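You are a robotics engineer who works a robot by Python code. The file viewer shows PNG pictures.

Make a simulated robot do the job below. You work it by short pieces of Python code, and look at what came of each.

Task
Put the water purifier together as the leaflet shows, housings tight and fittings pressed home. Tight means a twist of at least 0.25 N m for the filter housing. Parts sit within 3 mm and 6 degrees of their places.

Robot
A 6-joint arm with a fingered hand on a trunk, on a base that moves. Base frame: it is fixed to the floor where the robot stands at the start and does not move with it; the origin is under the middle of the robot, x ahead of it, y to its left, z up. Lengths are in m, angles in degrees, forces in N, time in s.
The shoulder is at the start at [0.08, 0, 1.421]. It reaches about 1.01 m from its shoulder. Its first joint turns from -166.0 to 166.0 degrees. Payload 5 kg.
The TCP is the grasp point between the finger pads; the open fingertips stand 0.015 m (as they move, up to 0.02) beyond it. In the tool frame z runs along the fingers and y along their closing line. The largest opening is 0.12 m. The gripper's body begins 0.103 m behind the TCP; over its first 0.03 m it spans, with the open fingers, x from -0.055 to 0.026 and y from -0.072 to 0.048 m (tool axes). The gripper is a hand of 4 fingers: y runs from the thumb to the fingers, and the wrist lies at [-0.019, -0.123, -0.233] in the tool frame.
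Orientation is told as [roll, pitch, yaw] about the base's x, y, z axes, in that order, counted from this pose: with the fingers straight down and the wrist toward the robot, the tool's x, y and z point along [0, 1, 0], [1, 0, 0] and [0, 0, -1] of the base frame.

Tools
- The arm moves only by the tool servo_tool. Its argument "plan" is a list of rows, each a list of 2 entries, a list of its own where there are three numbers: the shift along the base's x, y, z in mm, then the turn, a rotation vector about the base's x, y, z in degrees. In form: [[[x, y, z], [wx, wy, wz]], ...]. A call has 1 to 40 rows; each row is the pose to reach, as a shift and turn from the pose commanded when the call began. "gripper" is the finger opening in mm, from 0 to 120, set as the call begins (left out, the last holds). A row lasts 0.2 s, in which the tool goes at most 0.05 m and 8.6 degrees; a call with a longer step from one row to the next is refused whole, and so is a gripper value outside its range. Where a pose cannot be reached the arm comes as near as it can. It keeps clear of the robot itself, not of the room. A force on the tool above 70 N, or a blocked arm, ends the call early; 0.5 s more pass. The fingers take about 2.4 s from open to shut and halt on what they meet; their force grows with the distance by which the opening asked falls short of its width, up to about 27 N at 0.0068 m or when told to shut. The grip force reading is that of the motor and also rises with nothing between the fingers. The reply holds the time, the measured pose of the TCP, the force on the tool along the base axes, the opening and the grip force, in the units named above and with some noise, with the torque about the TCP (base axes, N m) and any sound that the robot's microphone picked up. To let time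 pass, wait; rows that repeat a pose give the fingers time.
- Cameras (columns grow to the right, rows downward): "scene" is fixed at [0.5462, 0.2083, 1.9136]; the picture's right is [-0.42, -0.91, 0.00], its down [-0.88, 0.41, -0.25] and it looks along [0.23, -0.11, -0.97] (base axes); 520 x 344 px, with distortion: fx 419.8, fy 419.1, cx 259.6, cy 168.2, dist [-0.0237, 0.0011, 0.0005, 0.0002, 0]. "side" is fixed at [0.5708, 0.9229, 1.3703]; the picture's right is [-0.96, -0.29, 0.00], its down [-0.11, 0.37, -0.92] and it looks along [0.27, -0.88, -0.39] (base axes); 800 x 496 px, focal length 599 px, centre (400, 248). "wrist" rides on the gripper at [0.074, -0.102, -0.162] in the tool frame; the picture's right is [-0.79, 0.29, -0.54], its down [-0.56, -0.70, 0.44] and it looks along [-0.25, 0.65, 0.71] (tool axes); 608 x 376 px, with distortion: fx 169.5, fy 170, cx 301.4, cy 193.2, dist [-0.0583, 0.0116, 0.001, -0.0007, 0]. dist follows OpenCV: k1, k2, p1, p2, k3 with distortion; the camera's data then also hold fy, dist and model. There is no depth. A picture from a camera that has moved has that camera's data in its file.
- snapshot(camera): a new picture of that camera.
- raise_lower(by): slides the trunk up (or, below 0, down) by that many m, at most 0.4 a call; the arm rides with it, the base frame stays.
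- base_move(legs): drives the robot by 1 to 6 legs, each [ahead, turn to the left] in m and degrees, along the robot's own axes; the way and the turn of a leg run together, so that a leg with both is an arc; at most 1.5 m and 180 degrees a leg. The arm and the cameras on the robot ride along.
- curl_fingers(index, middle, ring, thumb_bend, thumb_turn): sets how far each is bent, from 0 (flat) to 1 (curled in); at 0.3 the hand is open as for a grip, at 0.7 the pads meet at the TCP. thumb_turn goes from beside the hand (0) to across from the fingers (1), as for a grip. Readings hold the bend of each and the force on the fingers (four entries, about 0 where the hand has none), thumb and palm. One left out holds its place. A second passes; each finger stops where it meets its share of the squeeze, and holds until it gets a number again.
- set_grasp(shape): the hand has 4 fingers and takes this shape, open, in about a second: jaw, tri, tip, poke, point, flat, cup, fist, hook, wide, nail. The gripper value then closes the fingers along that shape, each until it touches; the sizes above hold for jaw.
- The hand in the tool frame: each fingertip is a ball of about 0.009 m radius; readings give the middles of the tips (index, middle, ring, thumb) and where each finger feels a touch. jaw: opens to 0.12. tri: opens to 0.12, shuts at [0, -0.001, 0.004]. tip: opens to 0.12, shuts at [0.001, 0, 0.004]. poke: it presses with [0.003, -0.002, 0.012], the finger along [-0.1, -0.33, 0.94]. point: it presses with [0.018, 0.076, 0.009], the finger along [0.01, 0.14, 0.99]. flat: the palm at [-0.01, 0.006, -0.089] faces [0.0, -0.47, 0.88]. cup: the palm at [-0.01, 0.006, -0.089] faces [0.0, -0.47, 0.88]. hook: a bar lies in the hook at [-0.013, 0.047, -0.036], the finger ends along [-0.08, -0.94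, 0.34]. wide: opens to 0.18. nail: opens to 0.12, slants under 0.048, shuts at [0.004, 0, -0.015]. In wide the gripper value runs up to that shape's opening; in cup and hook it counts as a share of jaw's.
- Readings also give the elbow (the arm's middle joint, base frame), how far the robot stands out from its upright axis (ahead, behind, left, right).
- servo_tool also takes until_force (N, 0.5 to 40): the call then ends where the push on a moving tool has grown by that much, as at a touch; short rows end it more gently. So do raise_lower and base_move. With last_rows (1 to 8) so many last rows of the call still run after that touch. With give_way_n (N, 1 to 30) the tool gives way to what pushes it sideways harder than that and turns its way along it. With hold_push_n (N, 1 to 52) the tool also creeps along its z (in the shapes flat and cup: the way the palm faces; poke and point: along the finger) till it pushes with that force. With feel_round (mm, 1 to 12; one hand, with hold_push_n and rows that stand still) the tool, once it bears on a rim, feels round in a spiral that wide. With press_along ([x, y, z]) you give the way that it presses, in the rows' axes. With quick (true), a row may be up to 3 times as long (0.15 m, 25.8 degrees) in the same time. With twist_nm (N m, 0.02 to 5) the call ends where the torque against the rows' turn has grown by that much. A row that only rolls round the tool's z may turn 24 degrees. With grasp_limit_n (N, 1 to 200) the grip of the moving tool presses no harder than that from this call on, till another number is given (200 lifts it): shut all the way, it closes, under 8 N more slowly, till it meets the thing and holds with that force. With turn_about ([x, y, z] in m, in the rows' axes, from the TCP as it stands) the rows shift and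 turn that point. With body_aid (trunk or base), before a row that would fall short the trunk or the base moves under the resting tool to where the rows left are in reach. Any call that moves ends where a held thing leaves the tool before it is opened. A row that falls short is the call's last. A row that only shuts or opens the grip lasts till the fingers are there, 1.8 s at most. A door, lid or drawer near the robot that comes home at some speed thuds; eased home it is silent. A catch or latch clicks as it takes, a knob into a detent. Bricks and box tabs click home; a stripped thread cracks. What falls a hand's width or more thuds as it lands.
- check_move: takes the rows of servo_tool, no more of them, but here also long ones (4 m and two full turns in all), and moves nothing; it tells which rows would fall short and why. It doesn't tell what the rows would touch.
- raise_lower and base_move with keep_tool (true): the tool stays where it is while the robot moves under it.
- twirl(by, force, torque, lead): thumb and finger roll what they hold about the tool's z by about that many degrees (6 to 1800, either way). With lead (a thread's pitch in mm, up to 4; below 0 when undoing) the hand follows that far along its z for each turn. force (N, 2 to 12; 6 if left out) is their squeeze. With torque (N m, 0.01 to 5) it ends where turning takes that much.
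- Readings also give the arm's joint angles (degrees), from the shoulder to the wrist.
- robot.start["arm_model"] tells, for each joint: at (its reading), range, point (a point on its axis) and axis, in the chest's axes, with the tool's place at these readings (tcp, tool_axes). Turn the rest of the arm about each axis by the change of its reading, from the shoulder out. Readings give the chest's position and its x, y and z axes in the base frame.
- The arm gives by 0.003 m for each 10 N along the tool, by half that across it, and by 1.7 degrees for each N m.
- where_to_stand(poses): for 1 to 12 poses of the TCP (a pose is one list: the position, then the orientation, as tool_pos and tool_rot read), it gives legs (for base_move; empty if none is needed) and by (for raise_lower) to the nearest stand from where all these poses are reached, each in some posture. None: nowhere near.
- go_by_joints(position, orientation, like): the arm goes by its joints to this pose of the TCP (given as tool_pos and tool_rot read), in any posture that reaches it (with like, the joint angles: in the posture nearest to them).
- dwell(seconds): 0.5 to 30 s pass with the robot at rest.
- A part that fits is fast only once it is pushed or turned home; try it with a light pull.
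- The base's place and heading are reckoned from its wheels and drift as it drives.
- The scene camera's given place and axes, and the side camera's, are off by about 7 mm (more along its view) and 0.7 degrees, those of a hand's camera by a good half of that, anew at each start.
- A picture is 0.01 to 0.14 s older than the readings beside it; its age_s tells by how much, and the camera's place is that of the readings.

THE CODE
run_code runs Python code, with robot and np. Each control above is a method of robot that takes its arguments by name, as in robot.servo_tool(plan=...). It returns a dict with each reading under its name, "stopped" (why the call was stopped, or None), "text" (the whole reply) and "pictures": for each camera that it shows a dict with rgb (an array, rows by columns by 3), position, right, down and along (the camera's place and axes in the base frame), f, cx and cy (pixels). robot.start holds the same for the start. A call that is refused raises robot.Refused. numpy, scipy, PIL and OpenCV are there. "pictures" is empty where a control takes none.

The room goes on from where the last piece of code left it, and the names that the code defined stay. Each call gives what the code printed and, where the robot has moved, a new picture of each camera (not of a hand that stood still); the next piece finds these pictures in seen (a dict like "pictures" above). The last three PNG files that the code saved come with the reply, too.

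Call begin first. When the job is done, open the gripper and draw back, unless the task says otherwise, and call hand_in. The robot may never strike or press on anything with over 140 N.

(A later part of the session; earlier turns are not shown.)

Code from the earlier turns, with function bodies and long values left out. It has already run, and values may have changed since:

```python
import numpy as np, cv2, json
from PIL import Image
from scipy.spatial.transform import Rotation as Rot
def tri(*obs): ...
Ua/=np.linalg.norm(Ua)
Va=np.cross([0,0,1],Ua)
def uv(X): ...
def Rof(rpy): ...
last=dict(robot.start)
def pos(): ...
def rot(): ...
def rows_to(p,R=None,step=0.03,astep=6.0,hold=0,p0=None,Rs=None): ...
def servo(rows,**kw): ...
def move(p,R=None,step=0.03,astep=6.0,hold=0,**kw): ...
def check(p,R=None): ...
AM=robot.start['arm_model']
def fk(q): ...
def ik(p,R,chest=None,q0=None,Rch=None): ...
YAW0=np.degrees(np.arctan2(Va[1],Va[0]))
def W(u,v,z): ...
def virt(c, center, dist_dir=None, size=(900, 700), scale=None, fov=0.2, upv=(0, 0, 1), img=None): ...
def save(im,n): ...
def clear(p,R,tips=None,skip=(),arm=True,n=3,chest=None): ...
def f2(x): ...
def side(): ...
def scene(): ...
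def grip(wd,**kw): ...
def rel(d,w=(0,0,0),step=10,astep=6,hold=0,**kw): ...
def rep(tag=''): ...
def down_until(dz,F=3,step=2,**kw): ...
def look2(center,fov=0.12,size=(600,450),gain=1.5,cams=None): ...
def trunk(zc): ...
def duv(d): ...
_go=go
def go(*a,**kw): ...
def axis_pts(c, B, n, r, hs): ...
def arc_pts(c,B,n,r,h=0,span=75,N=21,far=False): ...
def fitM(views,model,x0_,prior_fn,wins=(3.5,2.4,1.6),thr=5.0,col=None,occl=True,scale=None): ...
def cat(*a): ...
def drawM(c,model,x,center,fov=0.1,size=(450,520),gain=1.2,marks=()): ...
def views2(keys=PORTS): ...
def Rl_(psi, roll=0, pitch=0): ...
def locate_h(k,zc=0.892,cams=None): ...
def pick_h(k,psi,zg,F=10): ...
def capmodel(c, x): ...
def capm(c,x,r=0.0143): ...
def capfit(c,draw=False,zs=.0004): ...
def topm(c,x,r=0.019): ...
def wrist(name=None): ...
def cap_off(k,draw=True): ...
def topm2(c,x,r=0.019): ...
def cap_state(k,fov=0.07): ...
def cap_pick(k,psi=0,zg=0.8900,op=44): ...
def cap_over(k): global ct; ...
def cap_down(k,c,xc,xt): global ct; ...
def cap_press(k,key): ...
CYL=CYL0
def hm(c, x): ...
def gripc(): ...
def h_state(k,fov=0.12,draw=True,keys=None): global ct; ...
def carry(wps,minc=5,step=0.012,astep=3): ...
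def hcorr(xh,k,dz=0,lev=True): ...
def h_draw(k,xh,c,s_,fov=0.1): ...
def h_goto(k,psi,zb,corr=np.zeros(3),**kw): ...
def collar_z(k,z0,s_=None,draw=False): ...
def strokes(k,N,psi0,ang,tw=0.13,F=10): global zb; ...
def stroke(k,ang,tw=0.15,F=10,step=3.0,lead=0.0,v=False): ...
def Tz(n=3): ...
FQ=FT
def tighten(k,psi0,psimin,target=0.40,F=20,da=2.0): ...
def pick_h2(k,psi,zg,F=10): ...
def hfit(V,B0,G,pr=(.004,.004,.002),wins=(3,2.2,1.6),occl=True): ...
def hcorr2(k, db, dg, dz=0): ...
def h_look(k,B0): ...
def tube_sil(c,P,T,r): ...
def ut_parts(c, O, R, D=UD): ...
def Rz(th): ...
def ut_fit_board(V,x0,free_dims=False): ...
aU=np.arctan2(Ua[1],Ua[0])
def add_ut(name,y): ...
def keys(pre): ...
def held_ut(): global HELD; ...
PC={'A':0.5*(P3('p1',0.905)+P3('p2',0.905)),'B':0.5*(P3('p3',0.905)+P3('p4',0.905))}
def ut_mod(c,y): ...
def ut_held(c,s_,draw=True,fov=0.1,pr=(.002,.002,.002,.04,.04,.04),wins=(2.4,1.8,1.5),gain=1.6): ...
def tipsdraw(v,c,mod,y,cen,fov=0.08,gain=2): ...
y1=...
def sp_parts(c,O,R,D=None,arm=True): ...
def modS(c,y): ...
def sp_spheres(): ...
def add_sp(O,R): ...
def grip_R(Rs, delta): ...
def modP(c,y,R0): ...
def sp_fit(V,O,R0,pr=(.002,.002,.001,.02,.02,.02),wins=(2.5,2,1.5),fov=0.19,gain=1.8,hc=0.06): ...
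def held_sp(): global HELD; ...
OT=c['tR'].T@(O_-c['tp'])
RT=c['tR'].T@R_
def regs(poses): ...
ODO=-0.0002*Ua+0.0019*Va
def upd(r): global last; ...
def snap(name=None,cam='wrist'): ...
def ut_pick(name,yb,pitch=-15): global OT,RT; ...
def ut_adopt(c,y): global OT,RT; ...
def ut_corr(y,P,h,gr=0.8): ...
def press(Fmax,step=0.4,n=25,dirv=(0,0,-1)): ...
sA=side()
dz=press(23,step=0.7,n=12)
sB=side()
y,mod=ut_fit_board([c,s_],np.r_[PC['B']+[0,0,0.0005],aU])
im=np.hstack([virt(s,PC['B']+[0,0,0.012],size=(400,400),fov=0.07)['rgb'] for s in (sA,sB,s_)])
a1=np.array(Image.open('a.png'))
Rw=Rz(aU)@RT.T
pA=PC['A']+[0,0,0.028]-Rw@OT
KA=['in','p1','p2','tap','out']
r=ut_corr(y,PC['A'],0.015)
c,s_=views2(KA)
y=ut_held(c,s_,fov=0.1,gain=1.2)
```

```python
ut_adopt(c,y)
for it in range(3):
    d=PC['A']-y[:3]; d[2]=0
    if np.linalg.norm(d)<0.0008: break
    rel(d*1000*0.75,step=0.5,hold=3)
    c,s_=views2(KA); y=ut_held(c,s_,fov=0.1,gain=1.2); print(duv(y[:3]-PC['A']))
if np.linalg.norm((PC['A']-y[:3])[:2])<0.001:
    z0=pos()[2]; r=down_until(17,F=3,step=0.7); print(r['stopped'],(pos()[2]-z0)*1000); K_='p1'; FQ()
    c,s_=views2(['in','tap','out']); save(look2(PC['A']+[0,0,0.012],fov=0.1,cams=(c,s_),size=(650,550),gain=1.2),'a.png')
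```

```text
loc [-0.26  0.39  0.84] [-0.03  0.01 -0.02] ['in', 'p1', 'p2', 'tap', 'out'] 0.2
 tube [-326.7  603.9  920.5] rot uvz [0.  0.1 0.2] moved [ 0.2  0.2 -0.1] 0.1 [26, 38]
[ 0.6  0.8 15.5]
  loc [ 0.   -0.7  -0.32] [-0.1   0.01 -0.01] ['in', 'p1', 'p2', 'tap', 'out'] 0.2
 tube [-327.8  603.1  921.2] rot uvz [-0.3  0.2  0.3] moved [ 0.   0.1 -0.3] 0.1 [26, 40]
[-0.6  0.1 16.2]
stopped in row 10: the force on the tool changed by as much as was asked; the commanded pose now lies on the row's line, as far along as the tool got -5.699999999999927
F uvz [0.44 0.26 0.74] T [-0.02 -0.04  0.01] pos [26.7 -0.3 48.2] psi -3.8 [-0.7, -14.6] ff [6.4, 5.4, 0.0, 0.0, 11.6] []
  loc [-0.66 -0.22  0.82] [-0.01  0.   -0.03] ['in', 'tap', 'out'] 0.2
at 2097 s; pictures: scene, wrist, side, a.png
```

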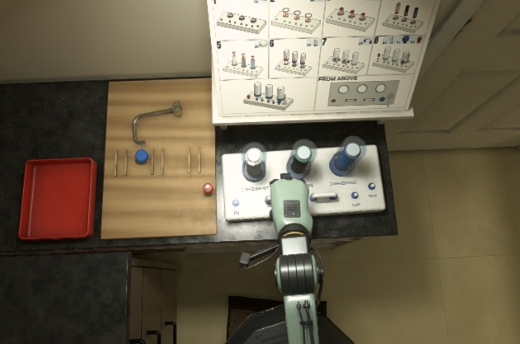

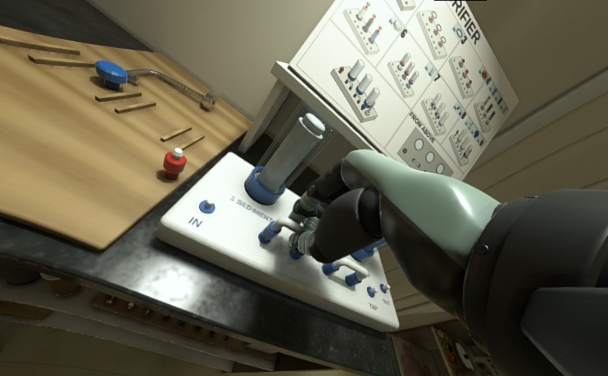

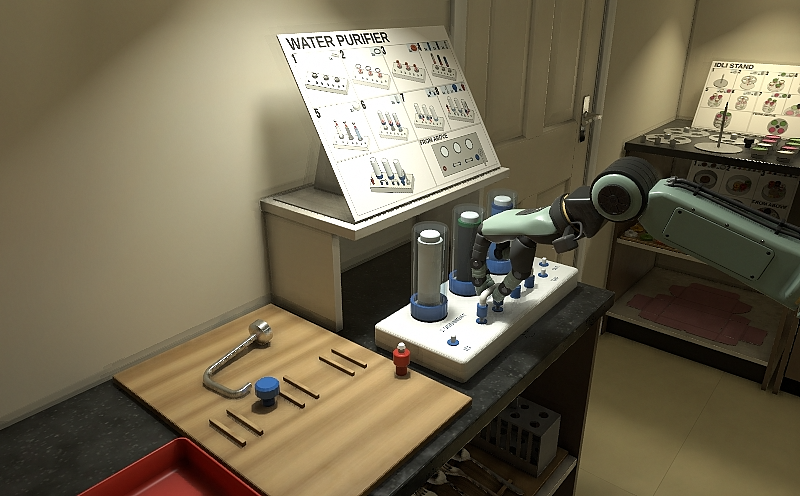

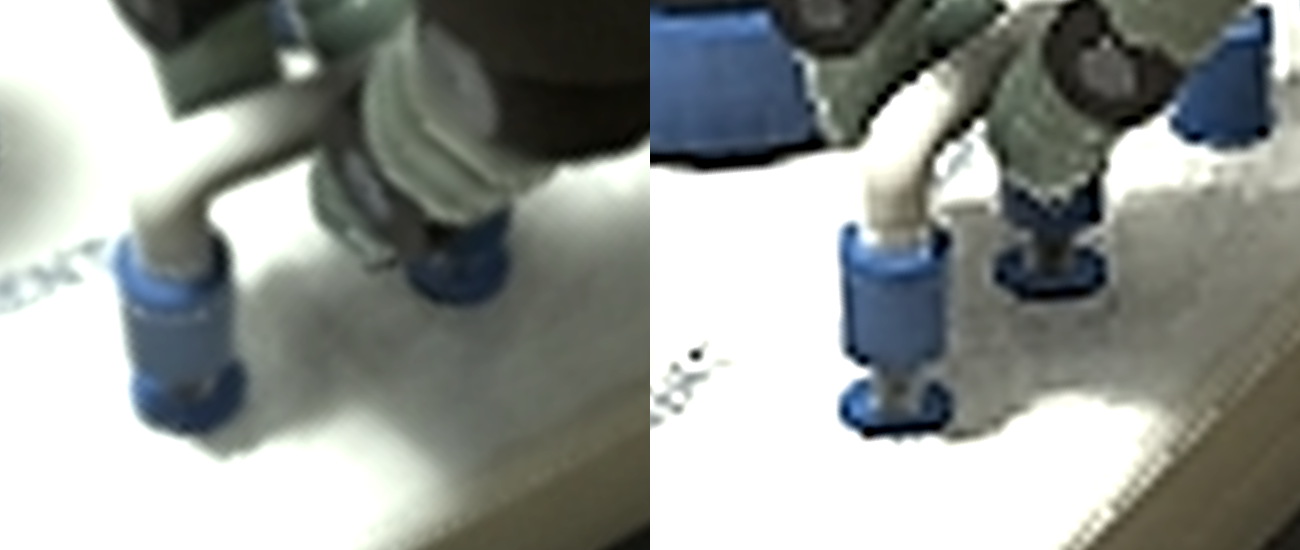

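```python
c,s_=views2(KA); y=ut_held(c,s_,fov=0.1,gain=1.2); print(duv(y[:3]-PC['A']))
z0=pos()[2]; n=28; rows=[]
for i in range(n):
    s=(i+1)/n; r_=1.3*min(1,s*2)*(1 if i<n-3 else (n-1-i)/3); a=2*np.pi*2.5*s
    rows.append([[float(r_*np.cos(a)),float(r_*np.sin(a)),-2.5*min(1,s*3)],[0,0,0]])
r=servo(rows); print(r['stopped'],(pos()[2]-z0)*1000); FQ()
c,s_=views2(KA); y=ut_held(c,s_,fov=0.1,gain=1.2); print(duv(y[:3]-PC['A']))
```

```text
loc [-0.43 -0.09  0.58] [-0.08  0.01 -0.07] ['in', 'p1', 'p2', 'tap', 'out'] 0.21
 tube [-327.5  603.1  916.7] rot uvz [ 0.4  0.3 -0.1] moved [-0.4  1.  -0.3] 0.14 [25, 39]
[-0.2  0.  11.7]
None -2.7000000000000357
F uvz [1.2  0.25 0.04] T [ 0.05 -0.01  0.  ] pos [25.5  0.9 45.4] psi -3.8 [-0.7, -14.7] ff [6.6, 5.0, 0.0, 0.0, 11.4] []
  loc [-0.2  -0.54  0.65] [-0.02  0.   -0.01] ['in', 'p1', 'p2', 'tap', 'out'] 0.2
 tube [-327.7  603.   913.8] rot uvz [-0.2  0.4  0.5] moved [ 0.2  0.2 -0.4] 0.25 [26, 37]
[-0.4 -0.   8.8]
at 2103 s; pictures: scene, wrist, side, a.png
```

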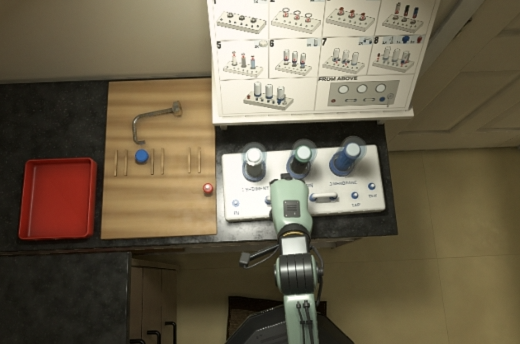

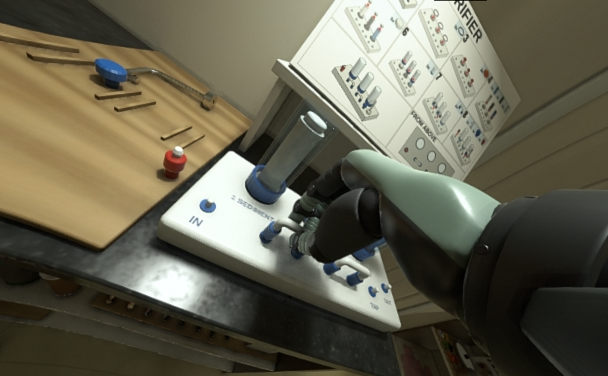

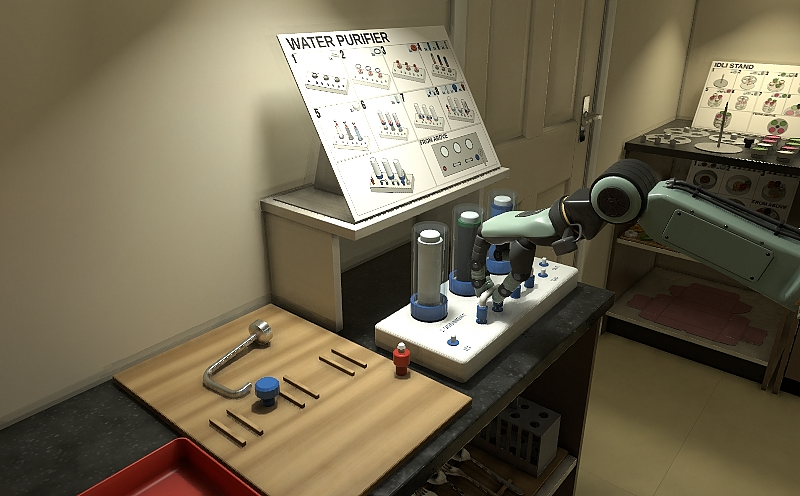

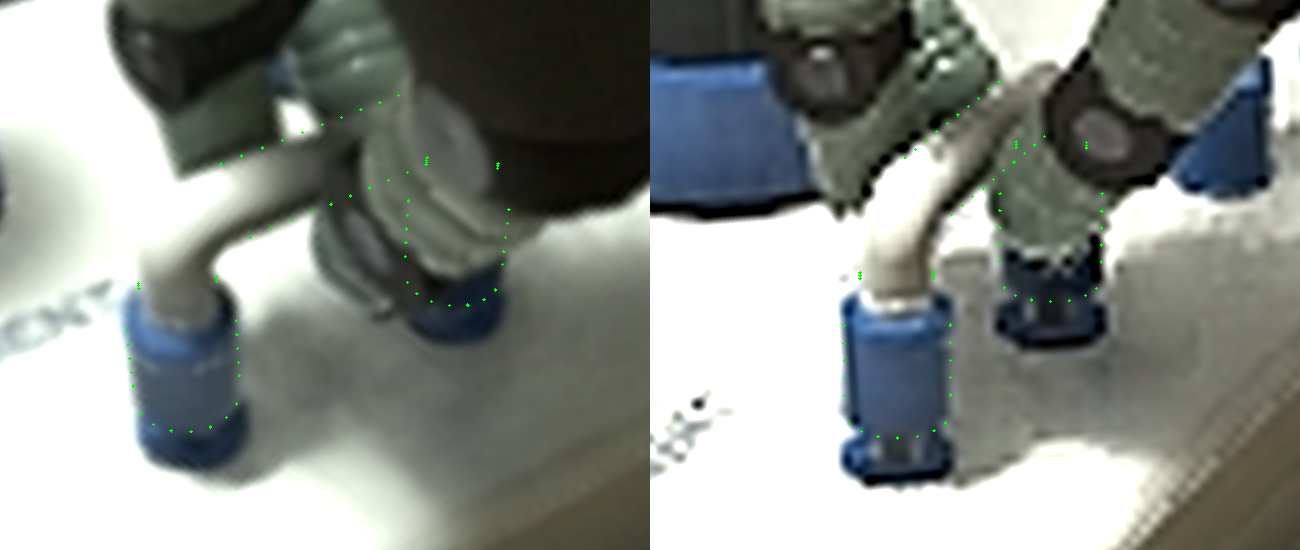

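```python
z0=pos()[2]; r=down_until(10,F=4,step=0.7); print(r['stopped'],(pos()[2]-z0)*1000); FQ()
grip(0,grasp_limit_n=24); sA=side()
dz=press(22,step=0.8,n=24); sB=side()
rel([0,0,dz-2],step=1.5,hold=2); FQ()
up=press(3.5,step=0.5,n=14,dirv=(0,0,1)); sC=side()
save(np.hstack([virt(s,PC['A']+[0,0,0.012],size=(400,400),fov=0.07)['rgb'] for s in (sA,sB,sC)]),'a.png')
```

```text
stopped in row 15: the force on the tool changed by as much as was asked; the commanded pose now lies on the row's line, as far along as the tool got -8.299999999999974
F uvz [0.62 1.84 0.91] T [-0.    0.01  0.05] pos [26.4  1.  37.4] psi -3.9 [-0.7, -14.6] ff [6.5, 6.3, 0.1, 0.0, 10.2] []
[(0.8, 1.3, 1.7), (1.6, 1.3, 1.8), (2.4, 1.1, 3.6), (3.2, -0.8, 5.2), (4.0, -0.8, 5.6), (4.8, -6.6, 1.8), (5.6, -6.4, -2.3), (6.4, -7.9, -2.9), (7.2, -8.4, -3.8), (8.0, -8.6, -2.8), (8.8, -9.0, -1.6), (9.6, -9.1, -1.3), (10.4, -9.7, 0.0), (11.2, -9.9, 0.2), (12.0, -10.3, 1.6), (12.8, -10.3, 1.2), (13.6, -10.7, 3.1), (14.4, -11.0, 3.2), (15.2, -11.4, 4.3), (16.0, -12.7, 4.7), (16.8, -12.7, 4.8), (17.6, -13.5, 5.3), (18.4, -13.7, 5.1), (19.2, -15.9, 4.8)]
F uvz [-3.3   5.28  4.13] T [0.11 0.01 0.  ] pos [23.6  1.9 20.7] psi -3.5 [-0.5, -14.8] ff [6.2, 14.0, 0.1, 0.0, 17.2] []
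F uvz [ 0.35  0.15 -0.19] T [ 0.01 -0.03  0.  ] pos [27.4  0.6 36. ] psi -3.3 [-0.7, -14.5] ff [1.5, 0.0, 0.0, 0.0, 0.1] []
[(0.5, 0.0, -0.7), (1.0, -0.1, -0.1), (1.5, 0.7, -0.4), (2.0, 1.5, -0.1), (2.5, 2.4, -0.2), (3.0, 2.5, -0.2), (3.5, 2.4, -0.3), (4.0, 3.6, -0.0), (4.5, 4.2, -0.2), (5.0, 4.2, -0.1), (5.5, 4.3, -0.3), (6.0, 4.3, -0.4), (6.5, 5.6, 0.2), (7.0, 5.5, 0.1)]
F uvz [ 0.27 -0.01  0.12] T [ 0.02 -0.01  0.  ] pos [26.3 -0.1 41.5] psi -3.3 [-0.7, -14.5] ff [1.5, 0.0, 0.0, 0.0, 0.1] []
at 2141 s; pictures: scene, wrist, side, a.png
```

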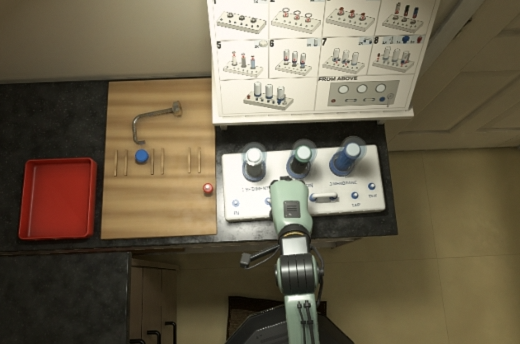

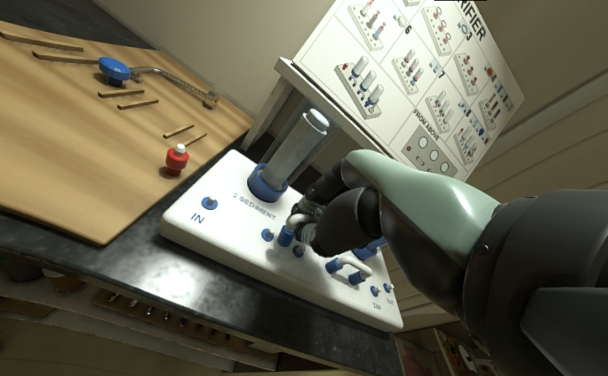

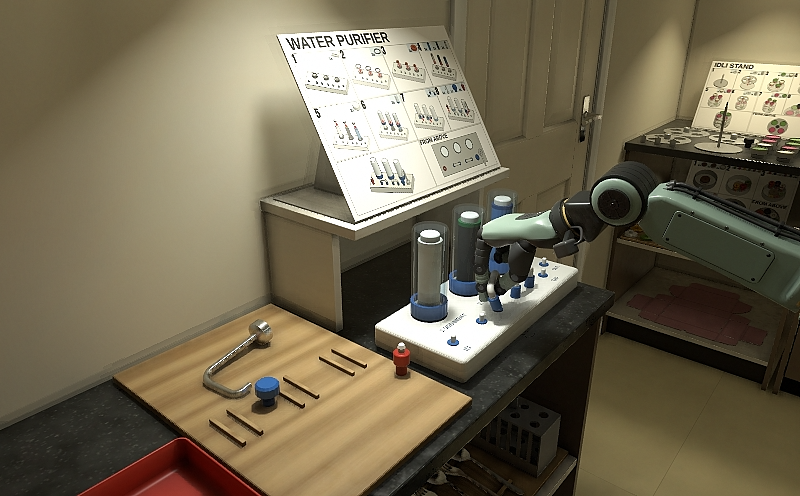

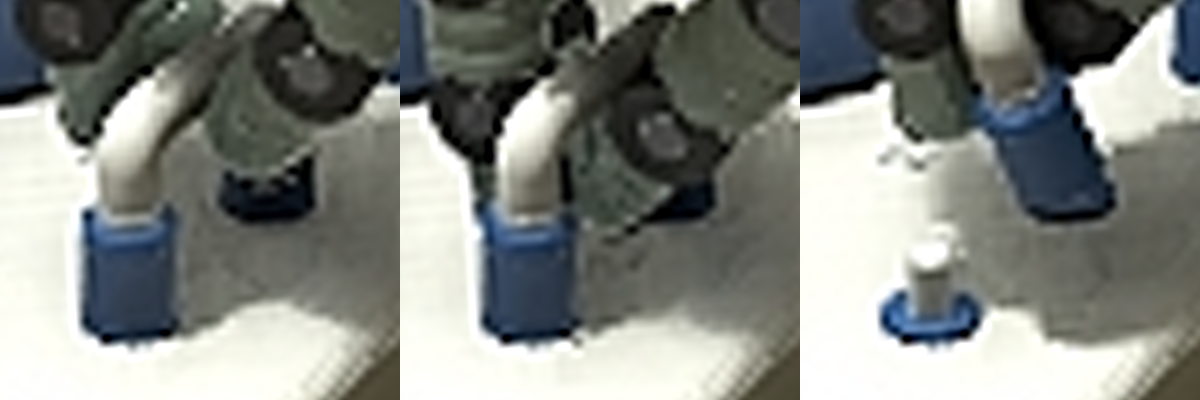

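```python
print(last['text'])
c,s_=views2(['in','tap','out']); sc=scene()
cen=pos()+[0,0,0.002]
save(np.hstack([look2(cen,fov=0.11,cams=(c,s_),size=(650,650),gain=1.6)]),'a.png')
save(look2(cen,fov=0.16,cams=(sc,),size=(600,600),gain=1.2),'b.png')
```

```text
clock: 2140.9
tool_pos: [0.6788, 0.0809, 0.9465]
tool_rot: [-0.7, -14.5, -25.0]
ft_force: [0.3, 0.1, -0.7]
mean force: [-0.11, -0.25, 0.12]
torque: [-0.02, -0.01, 0.0]
width: 0.0
grip_force: 23.6
shape: tri
bend: [0.71, 0.71, 1.0, 0.73, 1.0]
finger forces: [1.5, 0.0, 0.0, 0.0, 0.1, 0.1]
fingertips: [[0.0127, 0.0031, 0.0034], [-0.0115, 0.0049, 0.0029], [-0.033, -0.0057, -0.0779], [0.0002, -0.002, 0.001]]
touch: [[0.0109, 0.0064, -0.0181], -, -, -]
joint angles: [10.6, -5.3, 0.0, 110.5, -6.2, -54.0, 6.9]
elbow: [0.1897, 0.2552, 1.0908]
trunk travel left (down, up): [-0.778, 0.062]
robot x, y, heading: [0.1121, 0.2635, -8.3]
stands out: [0.632, 0.296, 0.338, 0.338]
chest position: [0.1124, 0.2669, 1.4996]
chest axes: [[0.9884, -0.1521, -0.0001], [0.1521, 0.9884, 0.0], [0.0, 0.0, 1.0]]
  loc [-0.14 -0.05  0.08] [-0.02  0.    0.  ] ['in', 'tap', 'out'] 0.17
at 2141 s; pictures: a.png, b.png
```

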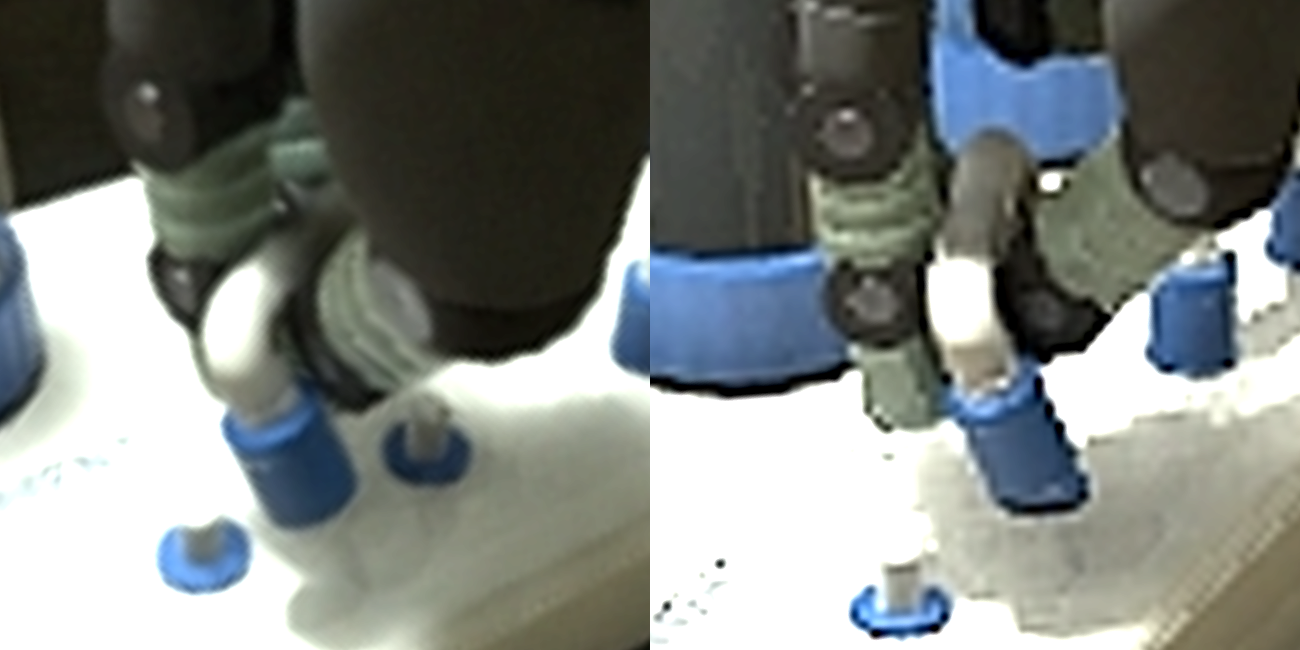

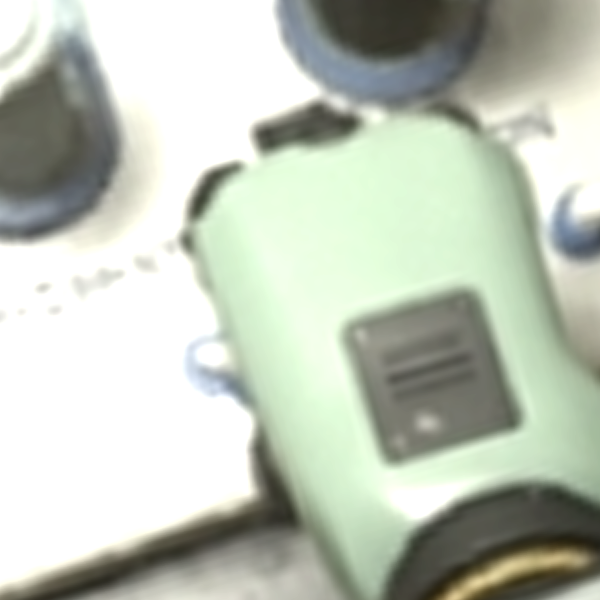

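```python
va=virt(c,cen,size=(650,650),fov=0.11); vb=virt(s_,cen,size=(650,650),fov=0.11)
Pp={}
for k,(a,b) in {'sock top':((272,420),(345,392)),'sock bot':((312,495),(392,490)),'bend':((235,325),(313,300))}.items():
    X,e=tri((va,np.array(a,float)),(vb,np.array(b,float))); Pp[k]=X; print(k,duv(X-PC['A']),np.round(c['tR'].T@(X-c['tp'])*1000,1),e)
n_=Pp['sock top']-Pp['sock bot']; n_/=np.linalg.norm(n_); print(duv(n_)/1000)
best_=[]
for yaw in (0,10,20,30,40):
    a_=np.cos(np.radians(yaw))*Ua+np.sin(np.radians(yaw))*Va; a_-=(a_@n_)*n_; a_/=np.linalg.norm(a_); R0=np.c_[a_,np.cross(n_,a_),n_]
    y0=np.r_[Pp['sock bot']+0.025*a_,Rot.from_matrix(R0@Rz(aU).T).as_rotvec()]
    def m1(c,y):
        R=Rot.from_rotvec(y[3:6]).as_matrix()@Rz(aU); a,n=R[:,0],R[:,2]; B=y[:3]-0.025*a; t=np.linspace(-0.015,0.015,14)
        return cat(axis_pts(c,B,n,0.008,np.linspace(0.003,0.015,6)),arc_pts(c,B,n,0.008,0,span=65,N=9),axis_pts(c,B,n,0.0055,np.linspace(0.022,0.026,3)),tube_sil(c,y[:3]+0.034*n+np.outer(t,a),np.tile(a,(14,1)),0.0055))
    y,e,n=fitM([c,s_],m1,y0,lambda y:(y-y0)/np.array([.004]*3+[.15]*3),wins=(2.4,1.8,1.5),scale=[.001]*3+[.03]*3,occl=False)
    R=Rot.from_rotvec(y[3:6]).as_matrix()@Rz(aU); print(yaw,e,n,'along',np.round(duv(R[:,0])/1000,2),'up',np.round(duv(R[:,2])/1000,2),'bar in tool',np.round(c['tR'].T@(y[:3]+0.034*R[:,2]-c['tp'])*1000,1)); best_.append((e,yaw,y))
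y=min(best_,key=lambda a:a[0])[2]
save(np.hstack([drawM(v,ut_mod,y,cen,fov=0.11,size=(650,650),gain=1.6) for v in (c,s_)]),'a.png')
```

```text
sock top [-17.4 -14.3  42.5] [ 17.4 -14.8  -4.2] [array([-0.7, -1.7]), array([1.1, 1.3])]
sock bot [-12.1 -18.9  24.3] [ 12.  -23.5  12.4] [array([4.4, 8.8]), array([-6.8, -6.8])]
bend [-20.7 -10.   60. ] [ 20.7  -6.4 -20.1] [array([-0.4, -1.6]), array([0.8, 1.2])]
[-0.2728  0.2345  0.9331]
0 0.31 [33, 45] along [ 0.95 -0.07  0.29] up [-0.27  0.21  0.94] bar in tool [ -2.2  -6.1 -25.3]
10 0.29 [36, 40] along [0.92 0.33 0.21] up [-0.28  0.18  0.94] bar in tool [ -1.2   1.3 -19.1]
20 0.16 [39, 49] along [0.92 0.35 0.16] up [-0.27  0.28  0.92] bar in tool [ -0.4   4.7 -19.6]
30 0.25 [47, 48] along [0.86 0.49 0.15] up [-0.29  0.22  0.93] bar in tool [  1.7   6.5 -18.7]
40 0.25 [45, 42] along [0.82 0.56 0.08] up [-0.24  0.22  0.95] bar in tool [  1.2   7.9 -16.3]
at 2141 s; pictures: a.png
```

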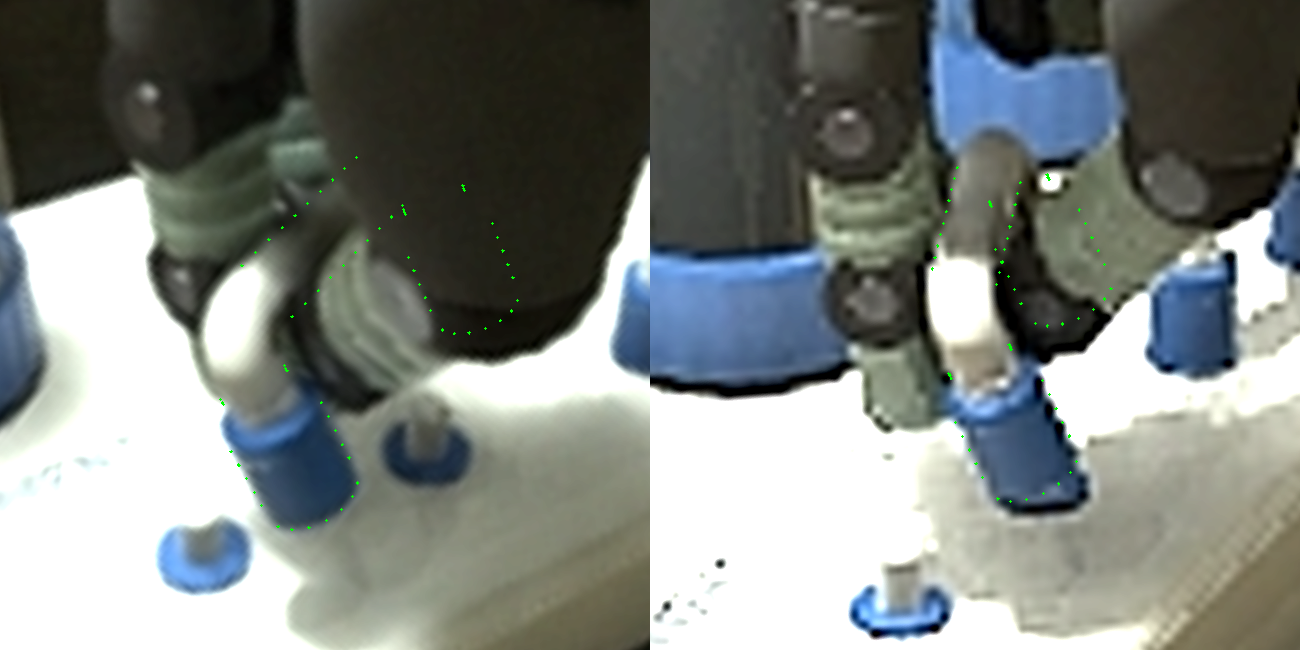

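```python
ut_adopt(c,y); held_ut(); print(np.round(OT*1000,1),np.round(RT,2))
rel([0,0,30]-8*Va,step=4)
Rc_=rot(); up=Rc_@RT[:,2]; w=np.cross(up,[0,0,1.]); Rw=Rot.from_rotvec(w*0.8).as_matrix()@Rc_
print(np.degrees(np.linalg.norm(w)))
pT=W(-0.635,0.635,0.8705+0.035)
print(clear(pT,Rw,n=4),check(pT,Rw).split('\n')[0])
carry([(W(-0.36,0.585,1.0),Rc_),(W(-0.55,0.585,1.0),Rc_),(pT+[0,0,0.05],Rc_),(pT+[0,0,0.015],Rw),(pT,Rw)],step=0.008,astep=1.5)
servo([[[0,0,0],[0,0,0]]]*2); rep()
c=wrist(); s_=side(); s_['tp'],s_['tR']=c['tp'],c['tR']
def ut_loose(c,s_):
    O=c['tp']+c['tR']@OT; R=c['tR']@RT; y0=np.r_[O,Rot.from_matrix(R@Rz(aU).T).as_rotvec()]
    y,e,n=fitM([c,s_],m1,y0,lambda y:(y-y0)/np.array([.003]*3+[.1]*3),wins=(2.4,1.8,1.5),scale=[.001]*3+[.03]*3,occl=False)
    R=Rot.from_rotvec(y[3:6]).as_matrix()@Rz(aU); print(e,n,'O',np.round(uv(y[:3])*1000),'along',np.round(duv(R[:,0])/1000,2),'up',np.round(duv(R[:,2])/1000,2),'bar in tool',np.round(c['tR'].T@(y[:3]+0.034*R[:,2]-c['tp'])*1000,1))
    save(np.hstack([drawM(v,ut_mod,y,y[:3]+[0,0,0.015],fov=0.11,size=(650,650),gain=2) for v in (c,s_)]),'a.png'); return y
y=ut_loose(c,s_)
```

```text
[ -9.7 -11.9   8.6] [[-0.9   0.34  0.27]
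 [ 0.43  0.76  0.49]
 [-0.04  0.56 -0.83]]
31.482253178888165
([(-55, 'counter'), (-12, 'board'), (-1, 'raild'), (6, 'railc')], ([-10.0, 25.0, 0.0, 12.0, 161.0, -63.0, -32.0], 0.882)) every row is in reach
Traceback (most recent call last):
  File "code223", line 7, in <module>
    carry([(W(-0.36,0.585,1.0),Rc_),(W(-0.55,0.585,1.0),Rc_),(pT+[0,0,0.05],Rc_),(pT+[0,0,0.015],Rw),(pT,Rw)],step=0.008,astep=1.5)
    ~~~~~^^^^^^^^^^^^^^^^^^^^^^^^^^^^^^^^^^^^^^^^^^^^^^^^^^^^^^^^^^^^^^^^^^^^^^^^^^^^^^^^^^^^^^^^^^^^^^^^^^^^^^^^^^^^^^^^^^^^^^^^^^
  File "code150", line 5, in carry
    if c[0]<minc: raise Exception(f'clearance {c} to {uv(p)}')
                  ^^^^^^^^^^^^^^^^^^^^^^^^^^^^^^^^^^^^^^^^^^^^
Exception: clearance (-37, 'counter') to [-0.36   0.585  1.   ]
at 2143 s; pictures: scene, wrist, side
```

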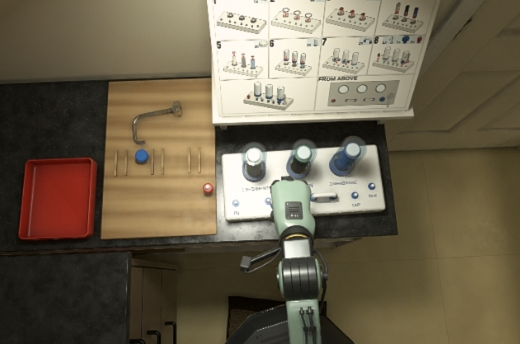

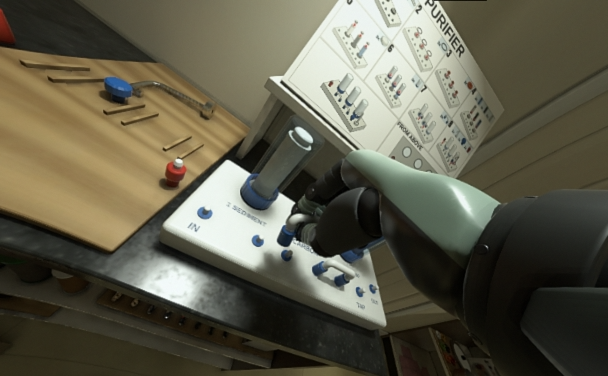

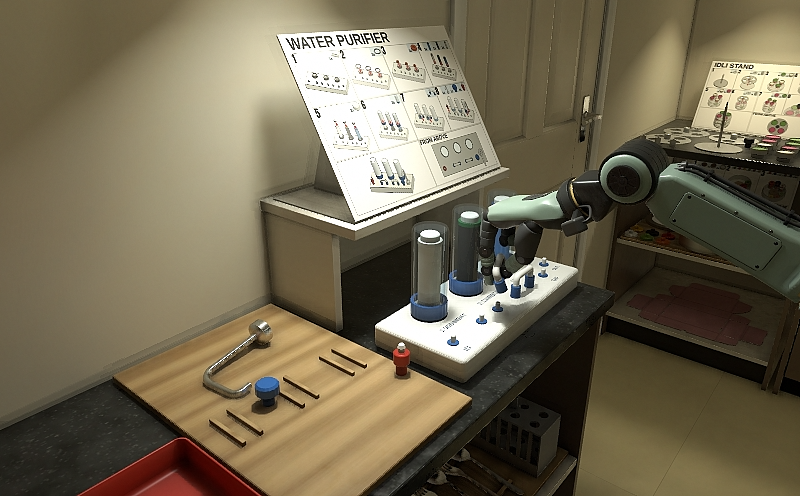

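```python
import inspect
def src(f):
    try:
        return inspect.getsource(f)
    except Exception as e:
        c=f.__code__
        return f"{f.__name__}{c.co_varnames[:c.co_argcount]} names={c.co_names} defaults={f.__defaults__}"
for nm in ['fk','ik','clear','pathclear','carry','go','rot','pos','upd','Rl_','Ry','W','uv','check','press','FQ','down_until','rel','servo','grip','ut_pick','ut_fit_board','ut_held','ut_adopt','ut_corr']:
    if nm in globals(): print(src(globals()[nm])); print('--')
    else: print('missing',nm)
```

```text
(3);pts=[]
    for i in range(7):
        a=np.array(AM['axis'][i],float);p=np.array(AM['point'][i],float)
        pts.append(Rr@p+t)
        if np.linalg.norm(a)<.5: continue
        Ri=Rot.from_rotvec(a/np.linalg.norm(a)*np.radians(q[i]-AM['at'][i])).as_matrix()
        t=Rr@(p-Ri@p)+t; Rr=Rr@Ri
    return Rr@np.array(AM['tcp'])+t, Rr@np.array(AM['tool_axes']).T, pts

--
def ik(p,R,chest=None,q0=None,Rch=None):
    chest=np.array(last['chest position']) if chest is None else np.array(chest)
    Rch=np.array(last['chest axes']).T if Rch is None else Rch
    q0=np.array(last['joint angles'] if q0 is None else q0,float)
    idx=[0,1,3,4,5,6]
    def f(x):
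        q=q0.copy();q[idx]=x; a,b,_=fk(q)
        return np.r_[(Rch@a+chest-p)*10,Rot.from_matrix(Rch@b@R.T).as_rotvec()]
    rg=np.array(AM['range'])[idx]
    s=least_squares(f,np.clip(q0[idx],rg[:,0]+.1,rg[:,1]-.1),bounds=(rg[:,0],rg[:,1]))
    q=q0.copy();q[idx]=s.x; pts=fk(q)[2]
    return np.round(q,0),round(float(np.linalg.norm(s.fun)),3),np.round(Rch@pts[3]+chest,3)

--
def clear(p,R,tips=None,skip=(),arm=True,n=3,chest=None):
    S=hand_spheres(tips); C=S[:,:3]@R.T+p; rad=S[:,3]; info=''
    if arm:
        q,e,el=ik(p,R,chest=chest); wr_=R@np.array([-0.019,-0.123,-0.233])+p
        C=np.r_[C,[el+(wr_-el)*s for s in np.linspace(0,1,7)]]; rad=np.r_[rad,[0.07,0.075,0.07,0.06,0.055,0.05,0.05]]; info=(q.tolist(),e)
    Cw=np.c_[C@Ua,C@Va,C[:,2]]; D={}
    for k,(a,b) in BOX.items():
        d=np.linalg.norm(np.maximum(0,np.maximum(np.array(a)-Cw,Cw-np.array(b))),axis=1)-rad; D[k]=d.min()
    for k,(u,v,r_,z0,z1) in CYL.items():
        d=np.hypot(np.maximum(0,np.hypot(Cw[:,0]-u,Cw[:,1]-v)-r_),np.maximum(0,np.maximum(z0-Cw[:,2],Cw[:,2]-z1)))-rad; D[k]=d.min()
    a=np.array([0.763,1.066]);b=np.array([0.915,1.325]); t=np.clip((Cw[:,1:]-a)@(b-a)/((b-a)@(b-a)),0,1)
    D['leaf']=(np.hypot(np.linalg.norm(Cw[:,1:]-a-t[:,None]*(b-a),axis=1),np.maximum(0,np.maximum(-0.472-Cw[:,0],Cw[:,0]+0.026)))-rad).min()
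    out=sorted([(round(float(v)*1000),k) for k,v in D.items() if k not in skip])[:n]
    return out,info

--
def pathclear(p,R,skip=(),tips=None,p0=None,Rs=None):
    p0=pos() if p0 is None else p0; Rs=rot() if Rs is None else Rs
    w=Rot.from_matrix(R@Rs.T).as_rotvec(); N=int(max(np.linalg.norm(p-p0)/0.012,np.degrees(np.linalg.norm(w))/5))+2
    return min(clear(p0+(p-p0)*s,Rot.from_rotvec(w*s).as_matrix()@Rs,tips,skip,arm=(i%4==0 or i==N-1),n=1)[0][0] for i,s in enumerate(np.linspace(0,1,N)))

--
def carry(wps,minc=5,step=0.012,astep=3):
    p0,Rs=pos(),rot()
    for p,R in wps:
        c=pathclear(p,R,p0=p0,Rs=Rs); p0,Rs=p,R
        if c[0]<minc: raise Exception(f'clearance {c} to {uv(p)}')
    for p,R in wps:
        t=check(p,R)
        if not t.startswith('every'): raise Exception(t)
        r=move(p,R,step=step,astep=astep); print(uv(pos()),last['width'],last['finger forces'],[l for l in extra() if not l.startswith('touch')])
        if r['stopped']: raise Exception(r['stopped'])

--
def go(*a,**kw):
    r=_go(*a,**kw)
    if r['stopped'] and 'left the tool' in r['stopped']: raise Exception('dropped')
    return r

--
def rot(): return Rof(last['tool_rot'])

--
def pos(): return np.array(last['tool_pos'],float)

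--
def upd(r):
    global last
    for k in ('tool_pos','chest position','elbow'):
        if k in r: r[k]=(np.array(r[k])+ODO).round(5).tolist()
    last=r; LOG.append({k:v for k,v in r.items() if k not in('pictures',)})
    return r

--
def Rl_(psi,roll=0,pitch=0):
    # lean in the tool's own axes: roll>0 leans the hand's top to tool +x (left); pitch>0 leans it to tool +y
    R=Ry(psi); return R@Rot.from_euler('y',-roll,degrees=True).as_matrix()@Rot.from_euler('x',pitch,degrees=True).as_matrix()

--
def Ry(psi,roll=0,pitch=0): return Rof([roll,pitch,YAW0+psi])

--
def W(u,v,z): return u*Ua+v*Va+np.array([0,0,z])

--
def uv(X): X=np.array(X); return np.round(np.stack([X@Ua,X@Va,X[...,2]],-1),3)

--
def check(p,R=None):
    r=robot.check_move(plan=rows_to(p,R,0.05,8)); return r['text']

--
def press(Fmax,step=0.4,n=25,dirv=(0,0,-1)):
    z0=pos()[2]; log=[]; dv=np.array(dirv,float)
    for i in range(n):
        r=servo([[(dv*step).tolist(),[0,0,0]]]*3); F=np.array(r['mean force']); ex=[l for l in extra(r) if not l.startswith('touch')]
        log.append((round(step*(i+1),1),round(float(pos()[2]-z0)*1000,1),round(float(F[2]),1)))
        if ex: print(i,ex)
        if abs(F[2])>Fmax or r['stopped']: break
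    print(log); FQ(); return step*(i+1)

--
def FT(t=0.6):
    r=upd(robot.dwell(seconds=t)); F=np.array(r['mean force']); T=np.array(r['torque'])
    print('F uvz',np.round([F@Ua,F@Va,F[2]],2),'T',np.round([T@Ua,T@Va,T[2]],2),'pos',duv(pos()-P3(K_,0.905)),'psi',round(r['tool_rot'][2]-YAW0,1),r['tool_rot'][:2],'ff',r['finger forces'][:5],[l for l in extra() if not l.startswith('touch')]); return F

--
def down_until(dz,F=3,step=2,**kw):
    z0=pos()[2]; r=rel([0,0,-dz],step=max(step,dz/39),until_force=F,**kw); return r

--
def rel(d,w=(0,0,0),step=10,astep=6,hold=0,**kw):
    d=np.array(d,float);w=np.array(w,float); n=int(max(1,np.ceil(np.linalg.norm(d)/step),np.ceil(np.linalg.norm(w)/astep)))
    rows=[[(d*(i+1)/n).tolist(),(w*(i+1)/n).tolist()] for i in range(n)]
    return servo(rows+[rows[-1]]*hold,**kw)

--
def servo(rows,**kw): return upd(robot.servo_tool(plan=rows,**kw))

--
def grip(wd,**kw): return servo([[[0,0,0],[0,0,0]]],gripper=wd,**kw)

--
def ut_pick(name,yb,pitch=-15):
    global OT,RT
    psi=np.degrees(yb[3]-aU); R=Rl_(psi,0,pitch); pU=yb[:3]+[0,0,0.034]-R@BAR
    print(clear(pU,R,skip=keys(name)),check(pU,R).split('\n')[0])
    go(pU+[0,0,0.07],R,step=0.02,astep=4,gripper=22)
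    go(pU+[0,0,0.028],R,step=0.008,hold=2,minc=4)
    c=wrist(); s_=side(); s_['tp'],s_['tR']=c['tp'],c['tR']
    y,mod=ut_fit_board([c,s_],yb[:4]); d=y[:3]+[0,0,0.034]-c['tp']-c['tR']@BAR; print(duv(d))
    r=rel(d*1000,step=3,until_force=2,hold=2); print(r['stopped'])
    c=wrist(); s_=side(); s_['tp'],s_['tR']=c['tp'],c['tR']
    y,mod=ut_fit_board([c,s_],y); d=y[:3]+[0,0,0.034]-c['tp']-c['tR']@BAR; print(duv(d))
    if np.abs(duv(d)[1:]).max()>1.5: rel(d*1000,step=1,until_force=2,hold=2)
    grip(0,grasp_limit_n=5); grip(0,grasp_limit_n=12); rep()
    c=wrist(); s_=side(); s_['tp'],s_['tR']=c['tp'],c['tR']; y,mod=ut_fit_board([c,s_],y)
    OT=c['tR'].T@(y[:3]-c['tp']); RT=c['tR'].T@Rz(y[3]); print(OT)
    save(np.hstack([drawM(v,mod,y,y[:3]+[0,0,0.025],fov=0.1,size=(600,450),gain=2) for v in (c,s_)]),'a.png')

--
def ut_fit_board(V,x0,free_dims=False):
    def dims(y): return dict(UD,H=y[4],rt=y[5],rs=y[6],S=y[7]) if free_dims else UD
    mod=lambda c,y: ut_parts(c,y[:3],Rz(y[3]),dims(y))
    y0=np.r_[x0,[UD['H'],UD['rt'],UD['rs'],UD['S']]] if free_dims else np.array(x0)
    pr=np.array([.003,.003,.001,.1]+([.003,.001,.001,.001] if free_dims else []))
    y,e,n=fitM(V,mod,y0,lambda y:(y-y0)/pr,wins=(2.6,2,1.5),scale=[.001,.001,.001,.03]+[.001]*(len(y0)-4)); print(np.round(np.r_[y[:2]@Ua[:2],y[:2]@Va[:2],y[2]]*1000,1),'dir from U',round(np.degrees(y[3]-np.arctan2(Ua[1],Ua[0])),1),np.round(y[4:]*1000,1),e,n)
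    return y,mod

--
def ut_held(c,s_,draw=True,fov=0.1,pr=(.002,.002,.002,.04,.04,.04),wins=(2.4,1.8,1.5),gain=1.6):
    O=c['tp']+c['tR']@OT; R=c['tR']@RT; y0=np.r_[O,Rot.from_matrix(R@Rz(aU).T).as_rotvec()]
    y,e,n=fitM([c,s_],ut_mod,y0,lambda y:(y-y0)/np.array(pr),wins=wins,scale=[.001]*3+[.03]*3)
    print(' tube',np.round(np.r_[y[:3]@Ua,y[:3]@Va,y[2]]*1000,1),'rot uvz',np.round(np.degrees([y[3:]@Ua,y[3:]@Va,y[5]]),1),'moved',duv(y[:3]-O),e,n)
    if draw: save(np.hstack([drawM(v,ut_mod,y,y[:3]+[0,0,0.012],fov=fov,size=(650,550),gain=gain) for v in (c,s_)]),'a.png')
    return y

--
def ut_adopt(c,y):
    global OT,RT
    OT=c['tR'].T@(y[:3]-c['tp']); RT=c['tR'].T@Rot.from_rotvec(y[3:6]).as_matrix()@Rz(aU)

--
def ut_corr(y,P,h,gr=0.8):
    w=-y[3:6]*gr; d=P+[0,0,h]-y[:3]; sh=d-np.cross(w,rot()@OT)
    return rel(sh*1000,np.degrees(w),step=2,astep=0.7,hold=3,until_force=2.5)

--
at 2143 s; pictures: none, as the robot has not moved
```

```python
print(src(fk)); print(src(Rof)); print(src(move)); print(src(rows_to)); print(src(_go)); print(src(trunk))
print(AM)
print(last['text'])
print(ik(pos(),rot()))
print(fk(np.array(last['joint angles'])))
print(Ua,Va,YAW0,ODO)
```

```text
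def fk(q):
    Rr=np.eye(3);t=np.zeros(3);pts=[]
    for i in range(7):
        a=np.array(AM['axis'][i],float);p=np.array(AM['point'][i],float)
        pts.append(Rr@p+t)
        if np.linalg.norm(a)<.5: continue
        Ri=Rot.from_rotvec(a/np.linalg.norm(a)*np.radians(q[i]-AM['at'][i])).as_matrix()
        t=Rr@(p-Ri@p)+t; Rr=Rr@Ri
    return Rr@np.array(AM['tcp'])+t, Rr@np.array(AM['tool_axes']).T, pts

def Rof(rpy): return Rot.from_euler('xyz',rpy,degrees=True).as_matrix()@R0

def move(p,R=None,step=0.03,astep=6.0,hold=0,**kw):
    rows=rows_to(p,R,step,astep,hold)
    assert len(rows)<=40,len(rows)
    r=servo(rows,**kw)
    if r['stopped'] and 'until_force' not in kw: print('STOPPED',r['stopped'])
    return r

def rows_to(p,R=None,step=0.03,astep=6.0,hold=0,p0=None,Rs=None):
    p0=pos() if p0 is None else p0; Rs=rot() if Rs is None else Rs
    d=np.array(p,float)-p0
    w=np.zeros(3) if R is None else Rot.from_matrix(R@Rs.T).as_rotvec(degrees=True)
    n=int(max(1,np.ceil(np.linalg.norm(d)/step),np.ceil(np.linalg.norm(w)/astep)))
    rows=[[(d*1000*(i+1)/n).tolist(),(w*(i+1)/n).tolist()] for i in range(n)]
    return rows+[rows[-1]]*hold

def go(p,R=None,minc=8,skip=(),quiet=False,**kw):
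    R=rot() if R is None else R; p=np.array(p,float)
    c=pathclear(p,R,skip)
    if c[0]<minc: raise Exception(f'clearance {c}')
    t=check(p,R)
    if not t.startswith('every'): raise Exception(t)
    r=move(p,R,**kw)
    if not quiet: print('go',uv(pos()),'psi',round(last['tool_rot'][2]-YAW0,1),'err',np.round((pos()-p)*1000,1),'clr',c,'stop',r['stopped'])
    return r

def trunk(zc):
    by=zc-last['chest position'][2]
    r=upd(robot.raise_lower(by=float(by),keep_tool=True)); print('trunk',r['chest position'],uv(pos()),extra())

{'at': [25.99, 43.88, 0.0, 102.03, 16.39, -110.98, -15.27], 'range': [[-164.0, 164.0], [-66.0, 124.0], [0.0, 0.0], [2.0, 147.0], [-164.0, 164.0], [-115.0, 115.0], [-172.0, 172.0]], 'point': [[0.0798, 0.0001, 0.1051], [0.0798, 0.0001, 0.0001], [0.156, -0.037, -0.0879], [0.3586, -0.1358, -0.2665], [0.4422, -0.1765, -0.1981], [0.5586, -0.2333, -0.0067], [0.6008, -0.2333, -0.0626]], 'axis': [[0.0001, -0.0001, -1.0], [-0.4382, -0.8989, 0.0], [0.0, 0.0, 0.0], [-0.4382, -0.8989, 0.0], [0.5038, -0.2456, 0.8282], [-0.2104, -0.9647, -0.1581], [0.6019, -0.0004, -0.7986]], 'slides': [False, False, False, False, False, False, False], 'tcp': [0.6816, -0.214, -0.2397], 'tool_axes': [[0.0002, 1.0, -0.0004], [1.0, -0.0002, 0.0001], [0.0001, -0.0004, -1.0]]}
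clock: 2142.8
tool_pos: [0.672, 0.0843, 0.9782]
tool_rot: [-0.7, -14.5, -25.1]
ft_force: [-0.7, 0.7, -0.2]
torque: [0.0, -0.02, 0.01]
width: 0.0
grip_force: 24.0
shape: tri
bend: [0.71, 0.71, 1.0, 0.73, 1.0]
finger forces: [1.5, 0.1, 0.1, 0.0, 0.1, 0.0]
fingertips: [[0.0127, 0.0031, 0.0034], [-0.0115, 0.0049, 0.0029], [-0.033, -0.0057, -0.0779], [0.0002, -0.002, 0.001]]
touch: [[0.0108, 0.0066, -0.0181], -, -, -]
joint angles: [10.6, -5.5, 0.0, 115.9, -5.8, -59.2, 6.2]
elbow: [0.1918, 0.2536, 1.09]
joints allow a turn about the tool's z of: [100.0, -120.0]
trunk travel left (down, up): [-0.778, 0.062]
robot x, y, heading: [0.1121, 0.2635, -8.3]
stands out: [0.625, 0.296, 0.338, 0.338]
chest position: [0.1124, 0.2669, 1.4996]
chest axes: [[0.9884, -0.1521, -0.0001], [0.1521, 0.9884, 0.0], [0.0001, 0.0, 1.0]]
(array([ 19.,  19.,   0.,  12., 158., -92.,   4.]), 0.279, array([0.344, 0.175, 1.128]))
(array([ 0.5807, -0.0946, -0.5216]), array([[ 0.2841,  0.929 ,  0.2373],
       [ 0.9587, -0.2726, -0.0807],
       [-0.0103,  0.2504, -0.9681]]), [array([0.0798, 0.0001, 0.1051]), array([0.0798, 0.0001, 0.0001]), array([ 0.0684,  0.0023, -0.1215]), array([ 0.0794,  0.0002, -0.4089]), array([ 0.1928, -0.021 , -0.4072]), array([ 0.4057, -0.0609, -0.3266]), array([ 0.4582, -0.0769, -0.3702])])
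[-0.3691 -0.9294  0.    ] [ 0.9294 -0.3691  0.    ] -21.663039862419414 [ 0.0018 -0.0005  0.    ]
at 2143 s; pictures: none, as the robot has not moved
```

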